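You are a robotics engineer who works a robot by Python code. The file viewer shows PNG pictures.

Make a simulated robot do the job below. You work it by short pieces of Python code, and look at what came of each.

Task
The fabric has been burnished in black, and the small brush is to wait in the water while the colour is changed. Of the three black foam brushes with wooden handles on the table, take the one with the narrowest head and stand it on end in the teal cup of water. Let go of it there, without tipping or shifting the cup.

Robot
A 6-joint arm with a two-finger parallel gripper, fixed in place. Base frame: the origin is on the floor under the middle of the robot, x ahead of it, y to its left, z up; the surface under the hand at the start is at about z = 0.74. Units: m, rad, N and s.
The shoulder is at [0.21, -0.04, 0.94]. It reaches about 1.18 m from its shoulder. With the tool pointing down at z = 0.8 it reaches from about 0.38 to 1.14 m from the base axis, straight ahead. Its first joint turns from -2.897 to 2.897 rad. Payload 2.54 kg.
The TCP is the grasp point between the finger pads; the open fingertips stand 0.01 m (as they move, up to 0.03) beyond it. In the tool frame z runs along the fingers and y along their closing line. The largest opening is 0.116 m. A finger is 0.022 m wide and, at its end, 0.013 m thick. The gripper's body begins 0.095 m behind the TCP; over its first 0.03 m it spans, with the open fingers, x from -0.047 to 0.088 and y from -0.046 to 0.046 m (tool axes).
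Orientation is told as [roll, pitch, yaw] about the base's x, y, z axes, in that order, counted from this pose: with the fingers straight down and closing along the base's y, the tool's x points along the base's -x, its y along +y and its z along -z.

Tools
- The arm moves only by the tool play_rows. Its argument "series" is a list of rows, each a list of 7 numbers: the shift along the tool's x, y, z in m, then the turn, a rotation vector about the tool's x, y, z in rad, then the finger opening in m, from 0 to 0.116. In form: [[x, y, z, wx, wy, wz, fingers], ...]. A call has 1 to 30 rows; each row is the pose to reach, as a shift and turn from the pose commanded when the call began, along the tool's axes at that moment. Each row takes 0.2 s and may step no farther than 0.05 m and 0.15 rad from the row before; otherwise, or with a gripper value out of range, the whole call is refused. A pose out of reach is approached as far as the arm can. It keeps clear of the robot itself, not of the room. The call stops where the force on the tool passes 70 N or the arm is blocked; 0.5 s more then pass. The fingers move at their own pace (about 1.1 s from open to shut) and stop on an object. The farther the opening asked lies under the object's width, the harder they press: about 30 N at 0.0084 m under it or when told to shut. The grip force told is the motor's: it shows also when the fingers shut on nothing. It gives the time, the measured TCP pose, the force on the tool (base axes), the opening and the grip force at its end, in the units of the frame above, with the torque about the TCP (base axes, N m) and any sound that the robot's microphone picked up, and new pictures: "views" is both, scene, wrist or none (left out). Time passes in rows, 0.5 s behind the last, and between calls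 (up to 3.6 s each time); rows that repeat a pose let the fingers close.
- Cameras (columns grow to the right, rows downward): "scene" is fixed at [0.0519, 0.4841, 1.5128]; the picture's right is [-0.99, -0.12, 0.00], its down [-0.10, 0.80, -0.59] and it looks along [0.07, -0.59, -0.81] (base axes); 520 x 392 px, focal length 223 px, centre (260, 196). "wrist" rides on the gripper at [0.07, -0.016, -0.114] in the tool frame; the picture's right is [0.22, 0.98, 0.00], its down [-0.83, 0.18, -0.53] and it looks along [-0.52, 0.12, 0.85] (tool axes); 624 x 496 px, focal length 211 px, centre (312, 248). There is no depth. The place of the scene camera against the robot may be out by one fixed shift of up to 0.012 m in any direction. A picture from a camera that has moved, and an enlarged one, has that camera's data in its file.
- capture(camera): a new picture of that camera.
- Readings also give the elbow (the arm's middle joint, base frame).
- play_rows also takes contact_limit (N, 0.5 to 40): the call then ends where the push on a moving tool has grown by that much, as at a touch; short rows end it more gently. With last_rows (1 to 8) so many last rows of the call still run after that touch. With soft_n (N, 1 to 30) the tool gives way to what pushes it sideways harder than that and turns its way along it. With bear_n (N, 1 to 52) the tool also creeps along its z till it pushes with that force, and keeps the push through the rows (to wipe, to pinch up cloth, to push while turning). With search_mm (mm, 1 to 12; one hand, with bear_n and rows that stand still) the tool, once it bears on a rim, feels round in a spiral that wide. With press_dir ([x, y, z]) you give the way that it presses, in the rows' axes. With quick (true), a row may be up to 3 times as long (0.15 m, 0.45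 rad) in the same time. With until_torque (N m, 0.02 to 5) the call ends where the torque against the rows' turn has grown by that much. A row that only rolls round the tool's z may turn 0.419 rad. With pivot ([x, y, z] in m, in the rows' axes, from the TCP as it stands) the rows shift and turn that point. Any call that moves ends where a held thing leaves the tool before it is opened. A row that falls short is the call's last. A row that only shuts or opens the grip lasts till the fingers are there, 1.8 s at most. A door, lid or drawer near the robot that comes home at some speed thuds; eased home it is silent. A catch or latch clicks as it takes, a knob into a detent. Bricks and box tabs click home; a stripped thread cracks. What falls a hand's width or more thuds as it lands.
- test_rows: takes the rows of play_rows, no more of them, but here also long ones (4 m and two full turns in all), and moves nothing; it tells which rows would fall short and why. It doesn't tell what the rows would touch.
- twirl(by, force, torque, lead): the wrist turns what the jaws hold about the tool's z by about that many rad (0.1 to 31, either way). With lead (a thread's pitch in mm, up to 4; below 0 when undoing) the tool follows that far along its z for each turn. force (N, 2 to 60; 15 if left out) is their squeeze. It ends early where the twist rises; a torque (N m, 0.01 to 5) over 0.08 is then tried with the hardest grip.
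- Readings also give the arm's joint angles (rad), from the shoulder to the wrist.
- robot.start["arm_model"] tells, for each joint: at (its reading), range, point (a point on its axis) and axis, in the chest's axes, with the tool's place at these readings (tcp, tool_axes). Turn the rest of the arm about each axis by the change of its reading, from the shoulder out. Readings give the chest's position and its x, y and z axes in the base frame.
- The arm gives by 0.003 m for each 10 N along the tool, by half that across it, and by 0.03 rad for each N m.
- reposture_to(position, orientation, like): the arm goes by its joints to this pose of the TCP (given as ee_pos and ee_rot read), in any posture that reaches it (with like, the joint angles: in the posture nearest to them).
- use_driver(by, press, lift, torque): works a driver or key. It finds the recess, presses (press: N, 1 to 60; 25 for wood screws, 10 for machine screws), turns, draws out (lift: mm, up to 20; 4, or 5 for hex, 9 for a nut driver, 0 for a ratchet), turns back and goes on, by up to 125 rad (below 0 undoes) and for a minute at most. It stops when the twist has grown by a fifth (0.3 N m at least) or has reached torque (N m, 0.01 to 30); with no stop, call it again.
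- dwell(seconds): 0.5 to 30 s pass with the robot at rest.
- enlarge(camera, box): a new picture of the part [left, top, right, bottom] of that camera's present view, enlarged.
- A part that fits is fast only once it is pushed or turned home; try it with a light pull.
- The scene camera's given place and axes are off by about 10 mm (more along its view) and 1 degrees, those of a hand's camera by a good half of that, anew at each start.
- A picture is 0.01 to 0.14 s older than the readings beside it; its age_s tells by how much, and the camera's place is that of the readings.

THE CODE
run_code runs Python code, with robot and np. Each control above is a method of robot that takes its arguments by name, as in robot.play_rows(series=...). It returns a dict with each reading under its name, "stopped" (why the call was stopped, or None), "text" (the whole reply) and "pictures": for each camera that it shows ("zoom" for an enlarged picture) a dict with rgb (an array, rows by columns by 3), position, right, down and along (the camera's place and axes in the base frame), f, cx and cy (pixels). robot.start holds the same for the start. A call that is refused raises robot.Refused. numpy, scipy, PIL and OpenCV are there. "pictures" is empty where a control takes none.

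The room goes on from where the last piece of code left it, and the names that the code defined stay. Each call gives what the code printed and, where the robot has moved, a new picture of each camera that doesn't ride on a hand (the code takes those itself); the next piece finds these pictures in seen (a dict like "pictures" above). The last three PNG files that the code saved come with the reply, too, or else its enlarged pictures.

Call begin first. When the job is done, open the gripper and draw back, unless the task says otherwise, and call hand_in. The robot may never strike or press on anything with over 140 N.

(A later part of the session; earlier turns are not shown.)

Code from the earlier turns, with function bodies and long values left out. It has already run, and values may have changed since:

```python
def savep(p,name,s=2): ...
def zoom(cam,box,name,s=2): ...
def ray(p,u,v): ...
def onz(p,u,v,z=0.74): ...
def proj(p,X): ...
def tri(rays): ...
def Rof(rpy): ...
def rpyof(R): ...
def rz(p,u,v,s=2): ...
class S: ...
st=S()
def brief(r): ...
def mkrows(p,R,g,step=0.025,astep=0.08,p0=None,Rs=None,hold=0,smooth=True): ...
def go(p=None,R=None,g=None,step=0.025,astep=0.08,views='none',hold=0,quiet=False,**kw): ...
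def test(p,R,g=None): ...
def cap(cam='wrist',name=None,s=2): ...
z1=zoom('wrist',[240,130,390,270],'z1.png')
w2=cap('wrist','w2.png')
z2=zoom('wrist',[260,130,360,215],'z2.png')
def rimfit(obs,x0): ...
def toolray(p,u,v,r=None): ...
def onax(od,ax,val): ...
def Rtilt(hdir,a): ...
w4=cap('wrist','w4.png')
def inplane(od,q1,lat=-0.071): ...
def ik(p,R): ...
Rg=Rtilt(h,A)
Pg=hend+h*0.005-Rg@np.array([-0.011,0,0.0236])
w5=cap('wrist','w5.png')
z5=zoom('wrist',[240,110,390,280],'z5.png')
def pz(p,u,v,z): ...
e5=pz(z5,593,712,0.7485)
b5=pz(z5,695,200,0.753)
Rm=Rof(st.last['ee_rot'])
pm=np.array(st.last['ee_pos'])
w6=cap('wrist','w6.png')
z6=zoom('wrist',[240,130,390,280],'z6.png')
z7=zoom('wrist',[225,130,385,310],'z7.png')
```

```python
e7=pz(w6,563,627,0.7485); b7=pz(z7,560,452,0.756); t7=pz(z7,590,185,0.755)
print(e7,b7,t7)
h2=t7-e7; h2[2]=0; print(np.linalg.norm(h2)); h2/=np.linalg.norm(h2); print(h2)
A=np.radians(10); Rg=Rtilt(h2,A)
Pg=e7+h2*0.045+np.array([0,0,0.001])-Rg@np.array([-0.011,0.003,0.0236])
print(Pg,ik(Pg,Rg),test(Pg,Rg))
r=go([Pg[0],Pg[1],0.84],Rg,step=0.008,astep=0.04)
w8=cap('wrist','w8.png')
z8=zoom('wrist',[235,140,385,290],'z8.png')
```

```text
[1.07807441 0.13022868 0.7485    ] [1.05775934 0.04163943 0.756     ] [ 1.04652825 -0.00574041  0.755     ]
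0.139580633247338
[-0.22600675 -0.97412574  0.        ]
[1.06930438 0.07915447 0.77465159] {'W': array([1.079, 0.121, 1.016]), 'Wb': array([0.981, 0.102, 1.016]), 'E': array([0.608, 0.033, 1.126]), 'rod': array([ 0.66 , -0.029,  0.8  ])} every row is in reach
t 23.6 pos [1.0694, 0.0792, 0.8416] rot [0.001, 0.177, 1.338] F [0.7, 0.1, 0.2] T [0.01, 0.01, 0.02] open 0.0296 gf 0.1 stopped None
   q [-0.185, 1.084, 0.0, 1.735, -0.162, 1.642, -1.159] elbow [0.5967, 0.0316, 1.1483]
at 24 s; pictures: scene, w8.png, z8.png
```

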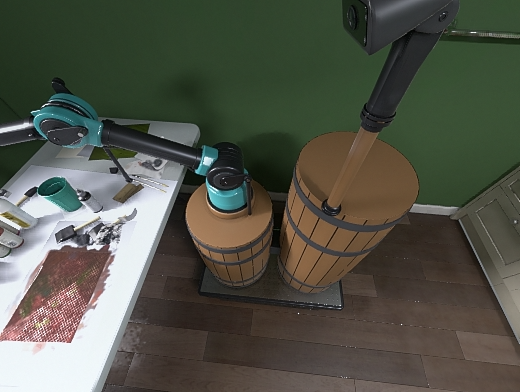

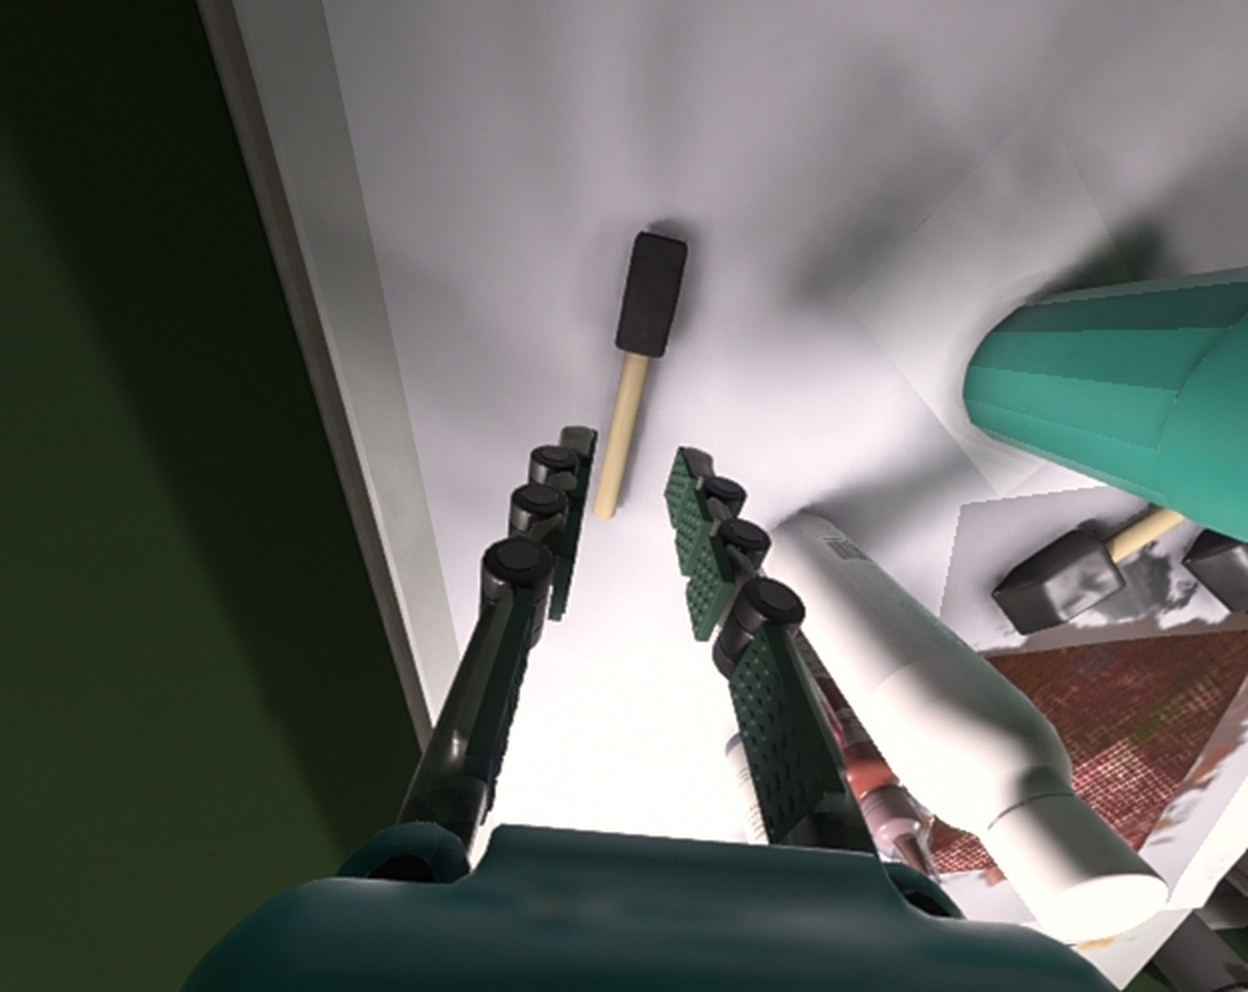

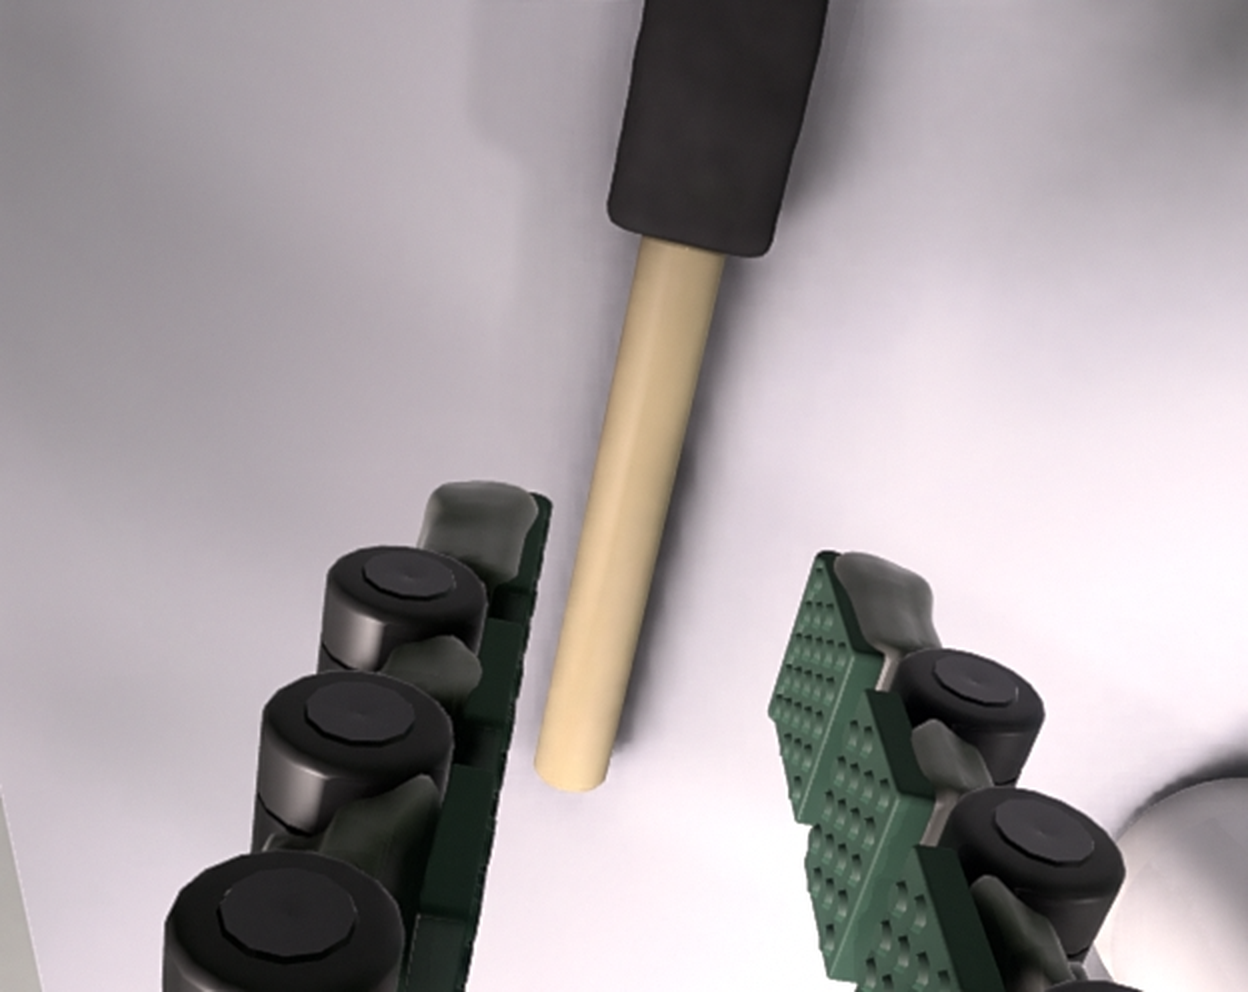

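```python
def intool(X,r=None):
    r=st.last if r is None else r
    return (Rof(r['ee_rot']).T@(X-np.array(r['ee_pos']))).round(4)
e8=pz(z8,571,772,0.7485); b8=pz(z8,683,245,0.755)
print(e8,b8,intool(e8),intool(b8))
r=go([Pg[0],Pg[1],0.792],Rg,step=0.005,contact_limit=4)
w9=cap('wrist','w9.png')
z9=zoom('wrist',[235,150,395,320],'z9.png')
```

```text
[1.07748334 0.12839677 0.7485    ] [1.0581994  0.04278186 0.755     ] [-0.0654  0.0034  0.0829] [0.0222 0.0024 0.0919]
t 26.4 pos [1.0687, 0.0799, 0.7927] rot [-0.001, 0.177, 1.338] F [0.0, 0.4, 0.8] T [0.0, -0.02, -0.02] open 0.0296 gf 0.1 stopped None
   q [-0.185, 1.119, 0.0, 1.822, -0.162, 1.642, -1.159] elbow [0.6042, 0.033, 1.1334]
at 26 s; pictures: scene, w9.png, z9.png
```

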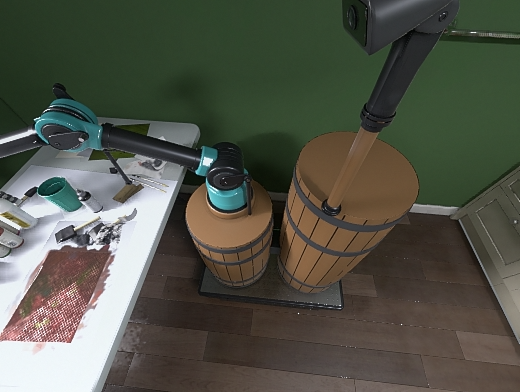

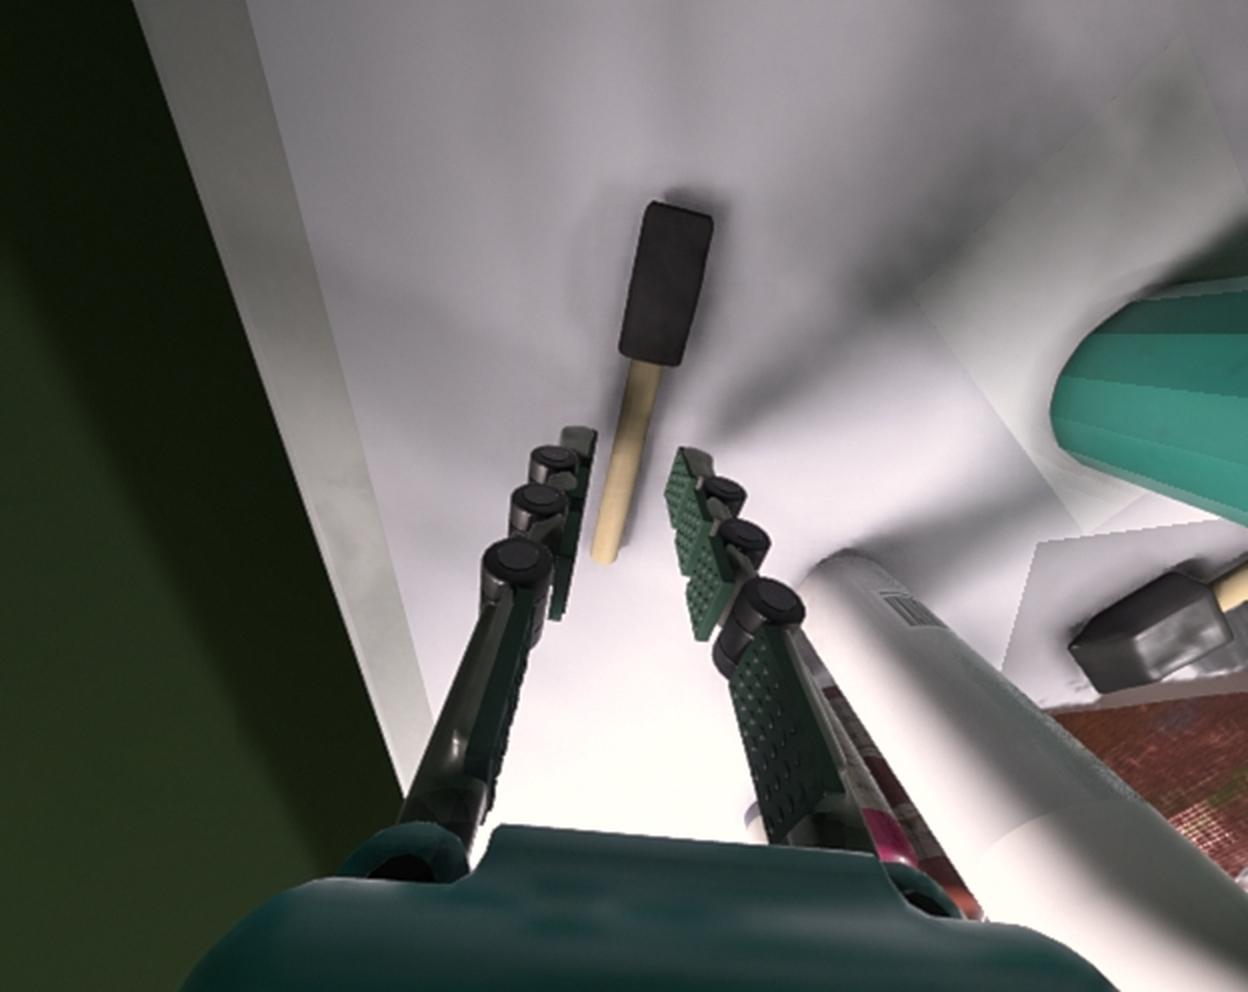

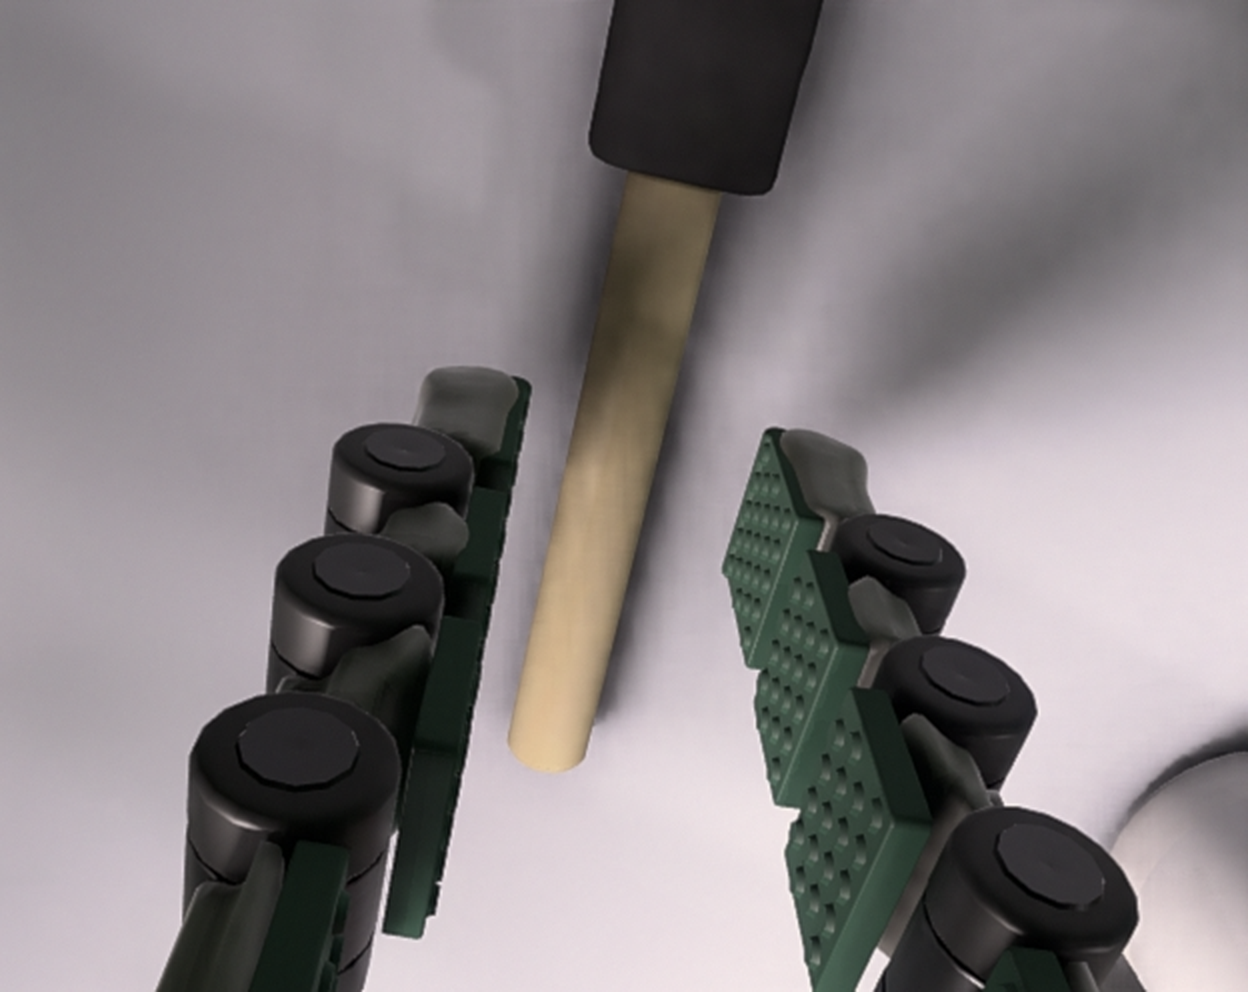

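```python
print(intool(pz(z9,548,745,0.7485)),intool(pz(z9,673,182,0.755)))
r=go([Pg[0]+0.0004,Pg[1],0.760],Rg,step=0.0015,contact_limit=3)
w10=cap('wrist','w10.png')
z10=zoom('wrist',[235,150,395,320],'z10.png')
```

```text
[-0.0553  0.0015  0.035 ] [0.0312 0.0005 0.0439]
time: 30.5
ee_pos: [1.0683, 0.0798, 0.7722]
ee_rot: [-0.001, 0.177, 1.338]
ft_force: [0.2, -1.0, 0.6]
wrist_torque: [-0.02, 0.0, 0.02]
opening: 0.0296
gripper_force: 0.1
joint angles: [-0.185, 1.136, 0.0, 1.859, -0.162, 1.642, -1.159]
elbow: [0.6074, 0.0325, 1.1274]
joints allow a turn about the tool's z of: [4.189, -1.745]
chest position: [0.2115, 0.0002, 0.9389]
chest axes: [[1.0, 0.0, -0.0012], [0.0, 1.0, -0.0002], [0.0012, 0.0002, 1.0]]
stopped in row 18: the force on the tool changed by as much as was asked; the commanded pose now lies on the row's line, as far along as the tool got
t 30.5 pos [1.0683, 0.0798, 0.7722] rot [-0.001, 0.177, 1.338] F [0.2, -1.0, 0.6] T [-0.02, 0.0, 0.02] open 0.0296 gf 0.1 stopped stopped in row 18: the force on the tool changed by as much as was asked; the commanded pose now lies on the row's line, as far along as the tool got
   q [-0.185, 1.136, 0.0, 1.859, -0.162, 1.642, -1.159] elbow [0.6074, 0.0325, 1.1274]
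at 31 s; pictures: scene, w10.png, z10.png
```

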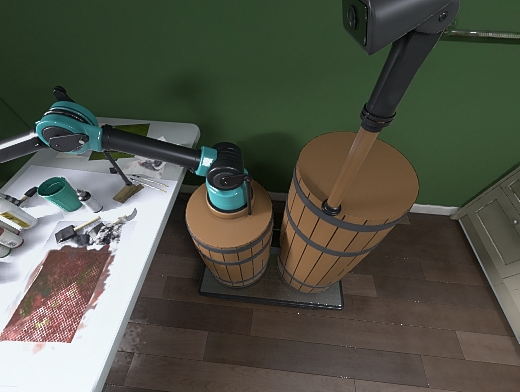

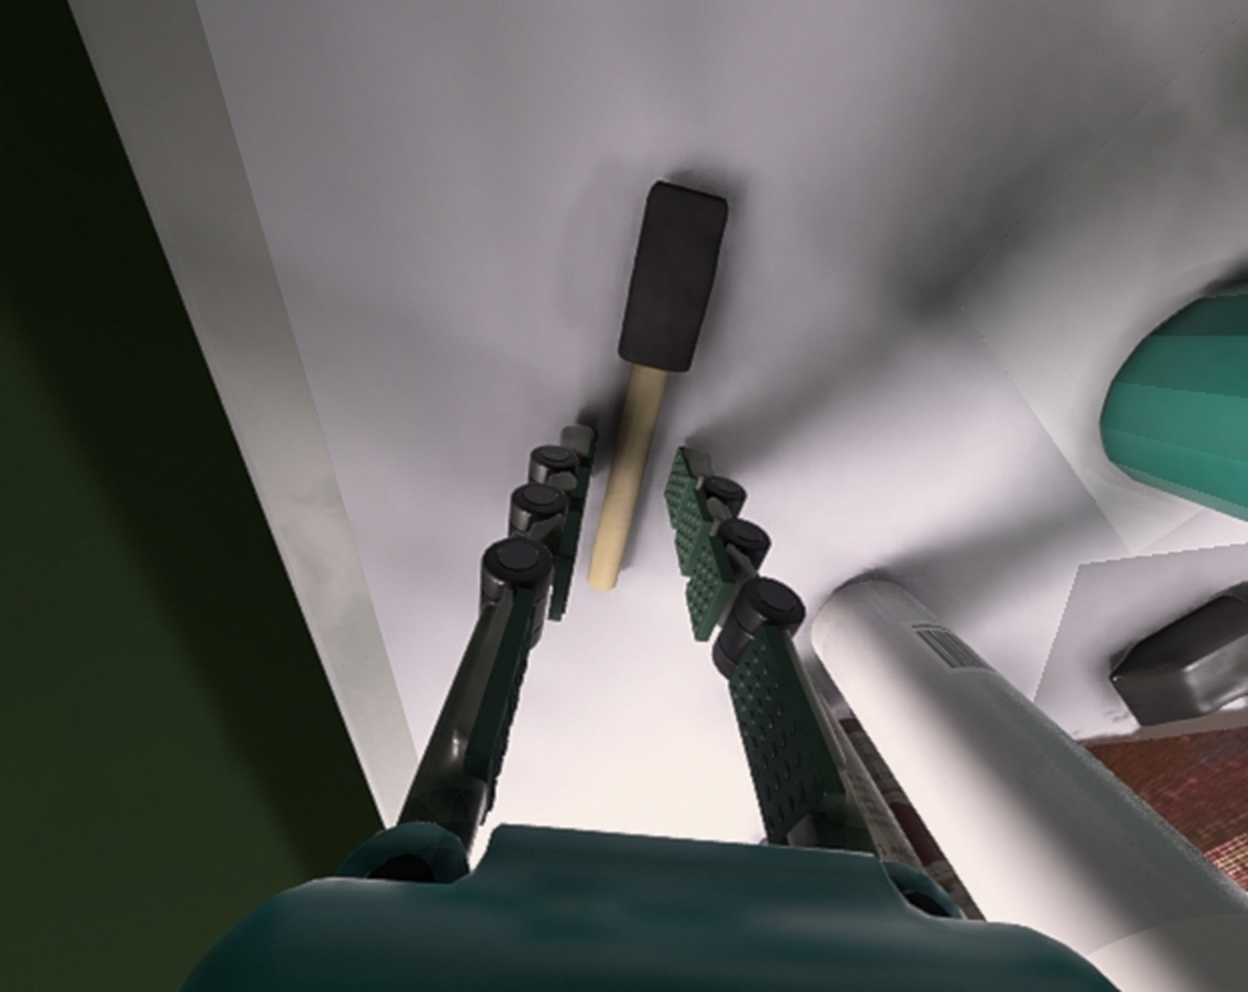

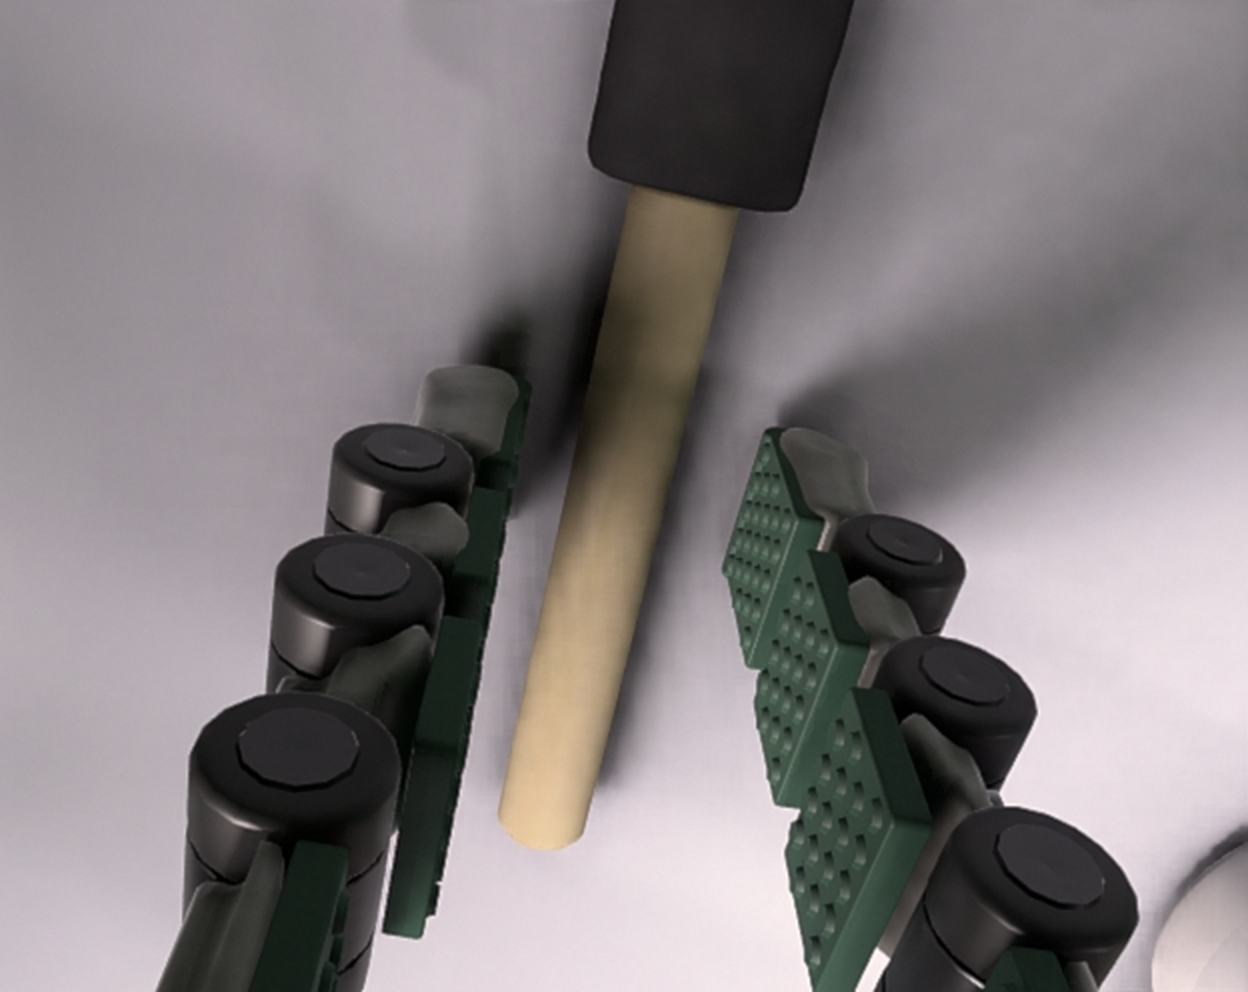

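```python
st.R=Rg
r=go(st.p+np.array([0.0005,0,0.0015]))
def grip(gs):
    rows=[[0,0,0,0,0,0,float(g)] for g in gs]
    r=robot.play_rows(series=rows); st.last=r; st.g=gs[-1]; brief(r); return r
r=grip([0.02,0.013,0.007,0.007,0.007])
w11=cap('wrist','w11.png')
z11=zoom('wrist',[235,150,395,320],'z11.png')
```

```text
t 31.0 pos [1.0693, 0.0797, 0.7735] rot [0.001, 0.177, 1.338] F [-0.3, 0.4, -0.7] T [0.01, -0.01, 0.01] open 0.0296 gf 0.1 stopped None
   q [-0.183, 1.138, 0.0, 1.854, -0.162, 1.642, -1.161] elbow [0.6074, 0.0325, 1.1274]
t 33.0 pos [1.0689, 0.0789, 0.7752] rot [0.003, 0.178, 1.347] F [-0.2, -0.4, 0.3] T [-0.01, -0.01, 0.01] open 0.0128 gf 18.0 stopped None
   q [-0.183, 1.136, 0.0, 1.854, -0.162, 1.644, -1.169] elbow [0.6074, 0.0325, 1.1274]
at 33 s; pictures: scene, w11.png, z11.png
```

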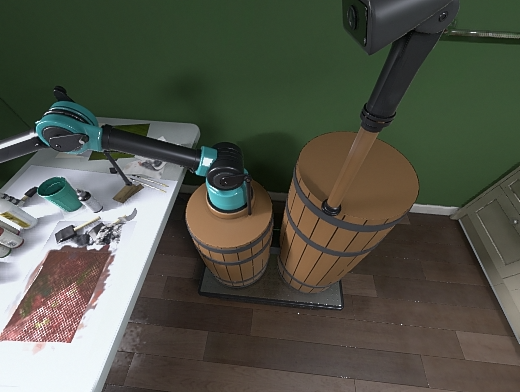

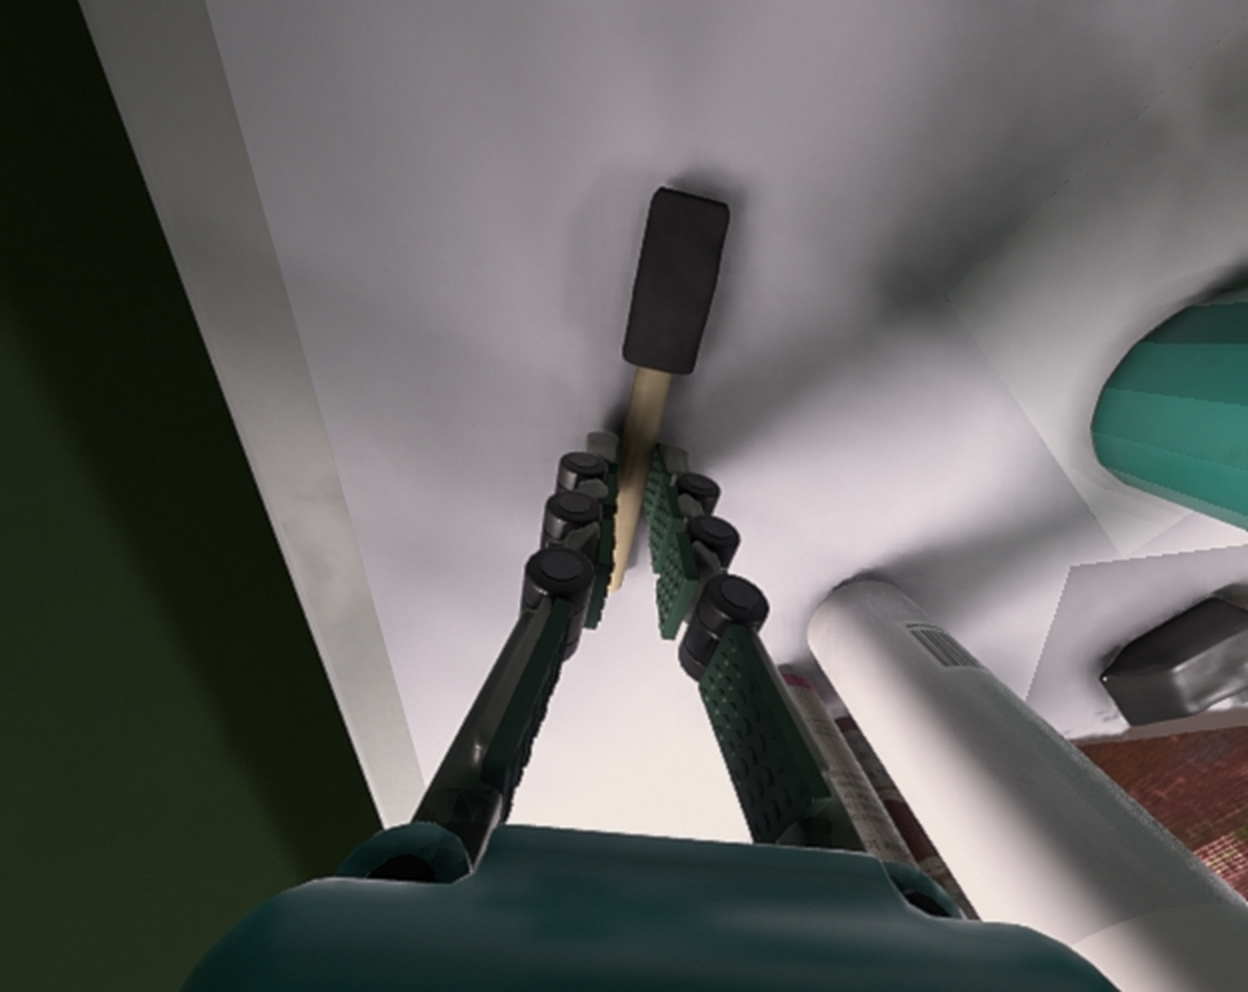

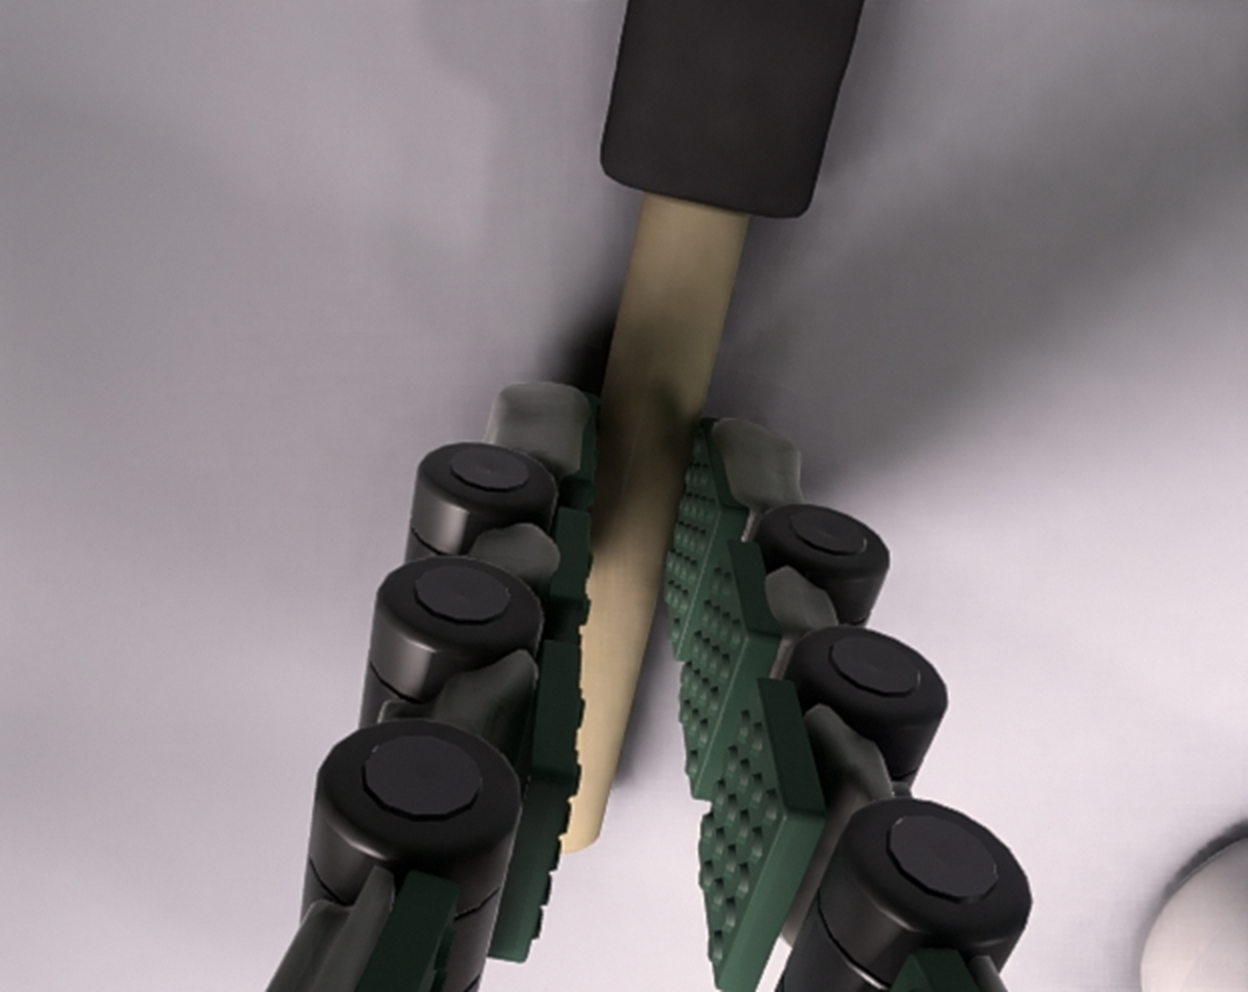

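```python
zgr=st.last['ee_pos'][2]
r=go(st.p+np.array([0,0,0.03]),step=0.005)
w12=cap('wrist','w12.png')
zs=zoom('scene',[0,160,90,240],'zs.png')
```

```text
t 35.2 pos [1.0686, 0.0809, 0.8039] rot [0.003, 0.178, 1.347] F [0.0, -0.1, -0.4] T [-0.01, 0.01, 0.01] open 0.0128 gf 17.9 stopped None
   q [-0.185, 1.112, 0.0, 1.801, -0.162, 1.644, -1.169] elbow [0.6022, 0.0321, 1.1373]
at 35 s; pictures: scene, w12.png, zs.png
```

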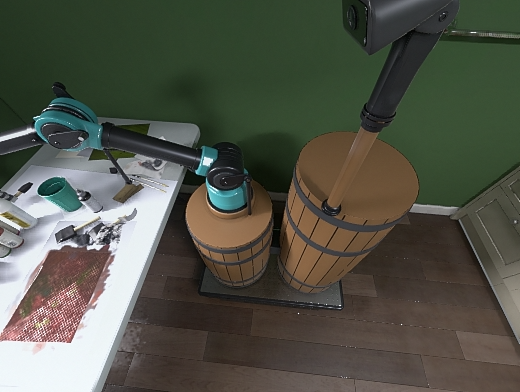

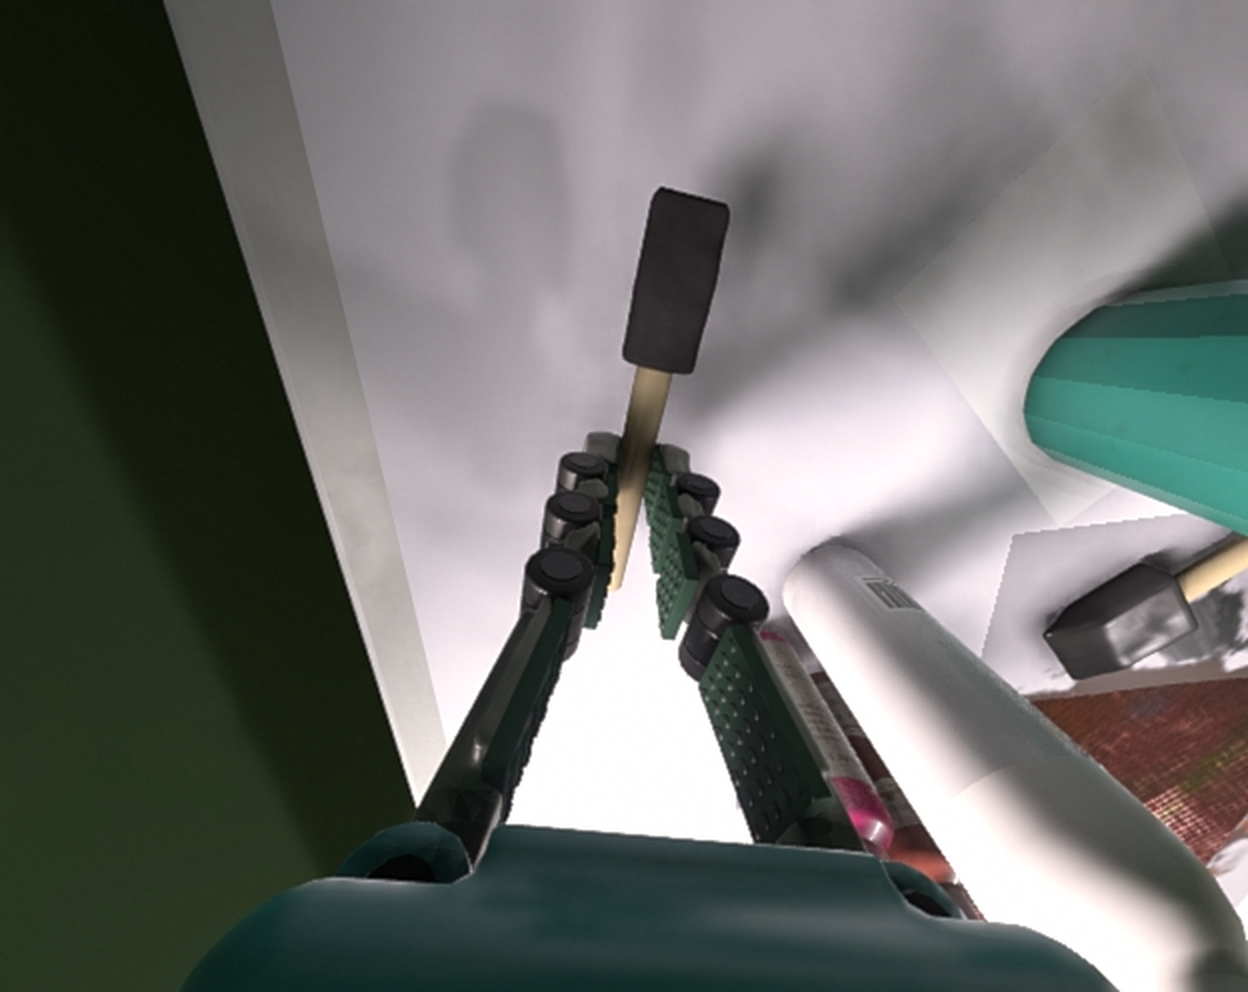

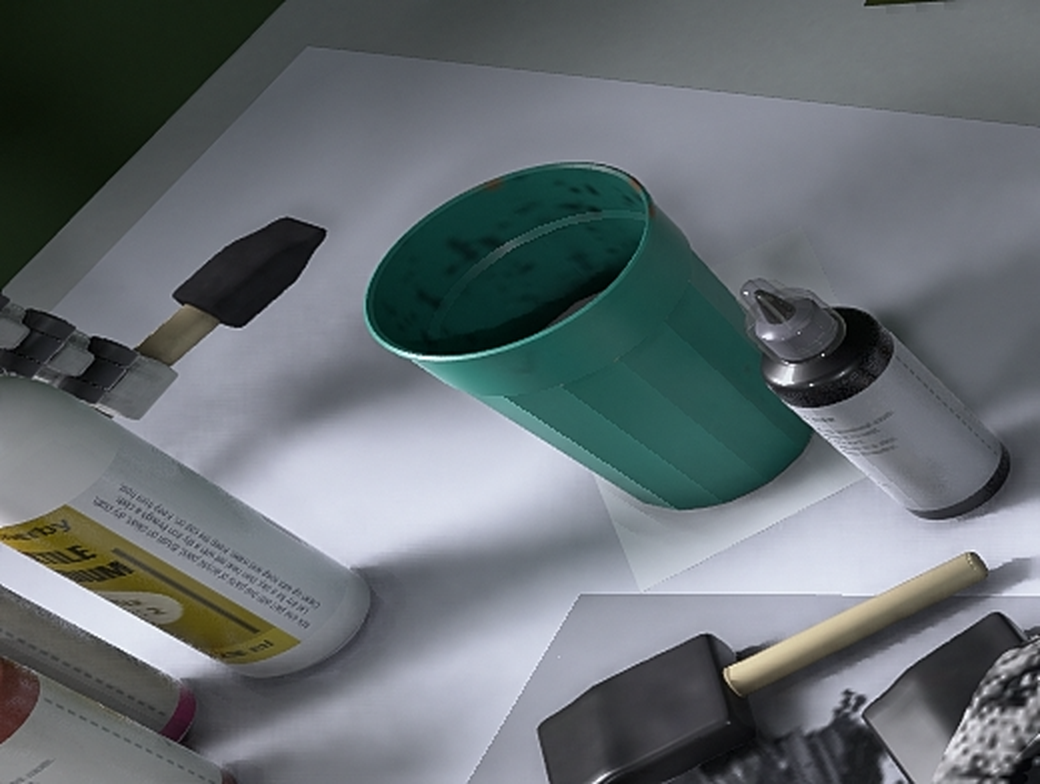

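```python
tgt=st.p+np.array([-0.063,-0.144,0])
print(ik(tgt,st.R))
r=go(tgt,step=0.012)
r=go([tgt[0],tgt[1],0.7745],step=0.003,contact_limit=3)
w13=cap('wrist','w13.png')
```

```text
{'W': array([ 1.015, -0.023,  1.045]), 'Wb': array([ 0.915, -0.025,  1.045]), 'E': array([ 0.56 , -0.033,  1.216]), 'rod': array([ 0.601, -0.103,  0.89 ])}
t 38.8 pos [1.0074, -0.0634, 0.8032] rot [0.005, 0.178, 1.349] F [-0.5, -0.8, -0.1] T [-0.04, 0.03, -0.01] open 0.0128 gf 18.3 stopped None
   q [-0.023, 0.906, 0.0, 2.012, -0.171, 1.616, -1.328] elbow [0.5577, -0.0309, 1.2155]
t 41.6 pos [1.0069, -0.064, 0.7747] rot [0.003, 0.178, 1.347] F [0.8, 0.1, 0.9] T [0.01, -0.03, 0.01] open 0.0128 gf 18.1 stopped None
   q [-0.023, 0.937, 0.0, 2.065, -0.171, 1.616, -1.328] elbow [0.5672, -0.0322, 1.2044]
at 42 s; pictures: scene, w13.png
```

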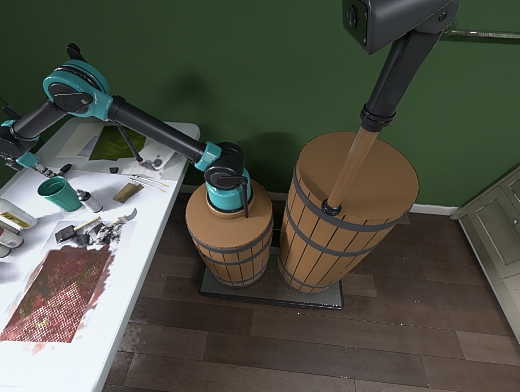

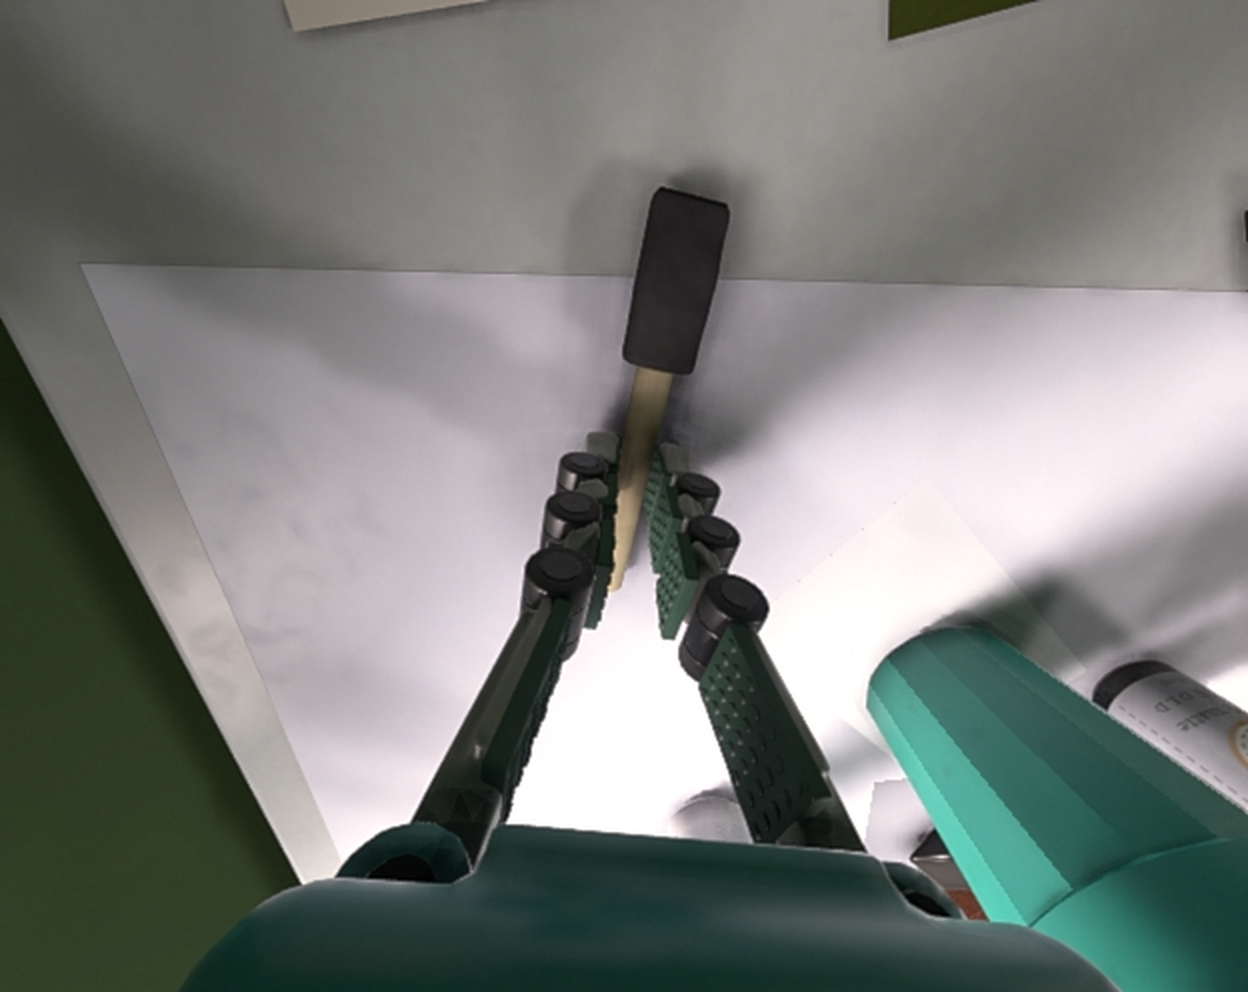

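```python
r=grip([0.012,0.016,0.022,0.03,0.03])
r=go(st.p+np.array([0,0,0.02]),step=0.005)
w14=cap('wrist')
z14=zoom('wrist',[235,90,395,300],'z14.png')
```

```text
t 44.0 pos [1.0061, -0.0625, 0.7734] rot [0.003, 0.176, 1.347] F [-0.5, -0.1, -0.6] T [0.02, -0.02, -0.01] open 0.0296 gf 0.1 stopped None
   q [-0.023, 0.935, 0.0, 2.065, -0.171, 1.614, -1.33] elbow [0.5677, -0.0323, 1.2049]
t 45.9 pos [1.0069, -0.0636, 0.7934] rot [0.003, 0.176, 1.347] F [-0.2, 0.0, 0.3] T [0.02, -0.01, 0.0] open 0.0296 gf 0.1 stopped None
   q [-0.023, 0.915, 0.0, 2.028, -0.171, 1.616, -1.328] elbow [0.5658, -0.0339, 1.2135]
at 46 s; pictures: scene, z14.png
```

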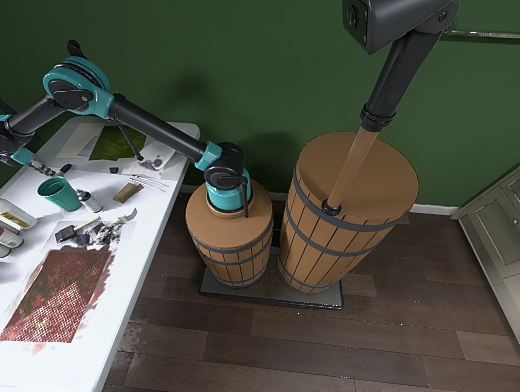

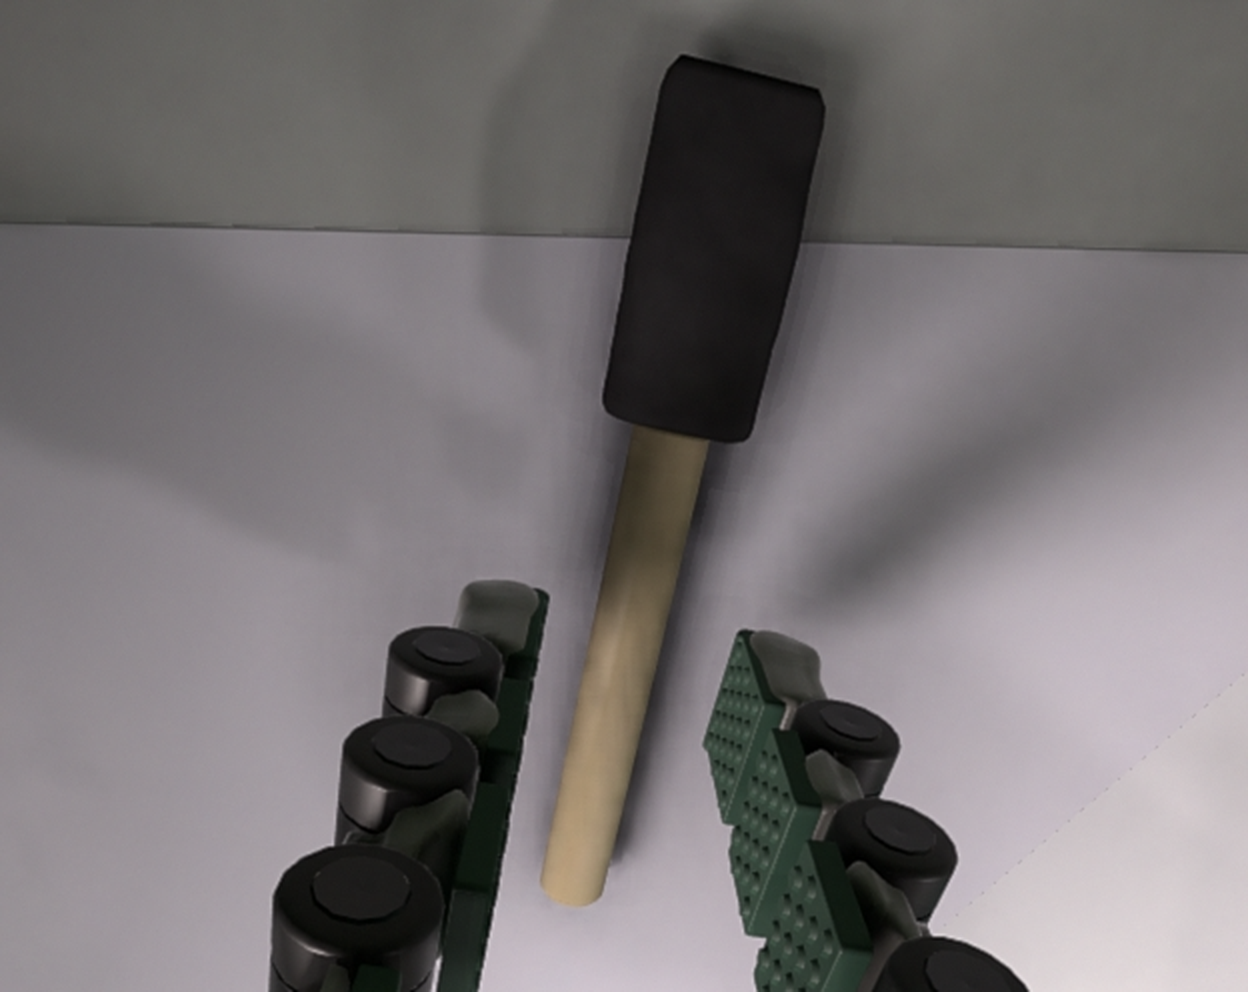

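```python
e14=pz(z14,573,886,0.7485); b14=pz(z14,671,433,0.755); t14=pz(z14,752,74,0.755)
h3=t14-e14; h3[2]=0; print(e14,b14,t14,np.linalg.norm(h3)); h3/=np.linalg.norm(h3)
A=np.radians(27); Rg=Rtilt(h3,A)
Pg=e14+h3*0.003-Rg@np.array([-0.0155,0.003,0.021])
print(Pg,ik(Pg,Rg),test(Pg,Rg),rpyof(Rg))
r=go([Pg[0],Pg[1],0.792],Rg,step=0.008,astep=0.035)
w15=cap('wrist','w15.png')
z15=zoom('wrist',[245,150,395,290],'z15.png')
zs=zoom('scene',[0,130,120,240],'zs.png')
```

```text
[ 1.01444784 -0.01622558  0.7485    ] [ 0.99684111 -0.10159725  0.755     ] [ 0.98604697 -0.14958967  0.755     ] 0.13635464943959388
[ 1.01586638 -0.02396764  0.77424799] {'W': array([1.039, 0.085, 0.993]), 'Wb': array([0.94 , 0.07 , 0.993]), 'E': array([0.59 , 0.017, 1.166]), 'rod': array([ 0.64 , -0.047,  0.84 ])} every row is in reach [-1.11022302e-16  4.71238898e-01  1.36097334e+00]
t 48.3 pos [1.0146, -0.0248, 0.7928] rot [0.001, 0.469, 1.362] F [-0.1, 0.4, -0.3] T [-0.02, 0.0, 0.01] open 0.0296 gf 0.1 stopped None
   q [-0.148, 1.011, 0.0, 1.998, -0.442, 1.728, -1.25] elbow [0.5812, 0.0177, 1.1778]
at 48 s; pictures: scene, w15.png, z15.png, zs.png
```

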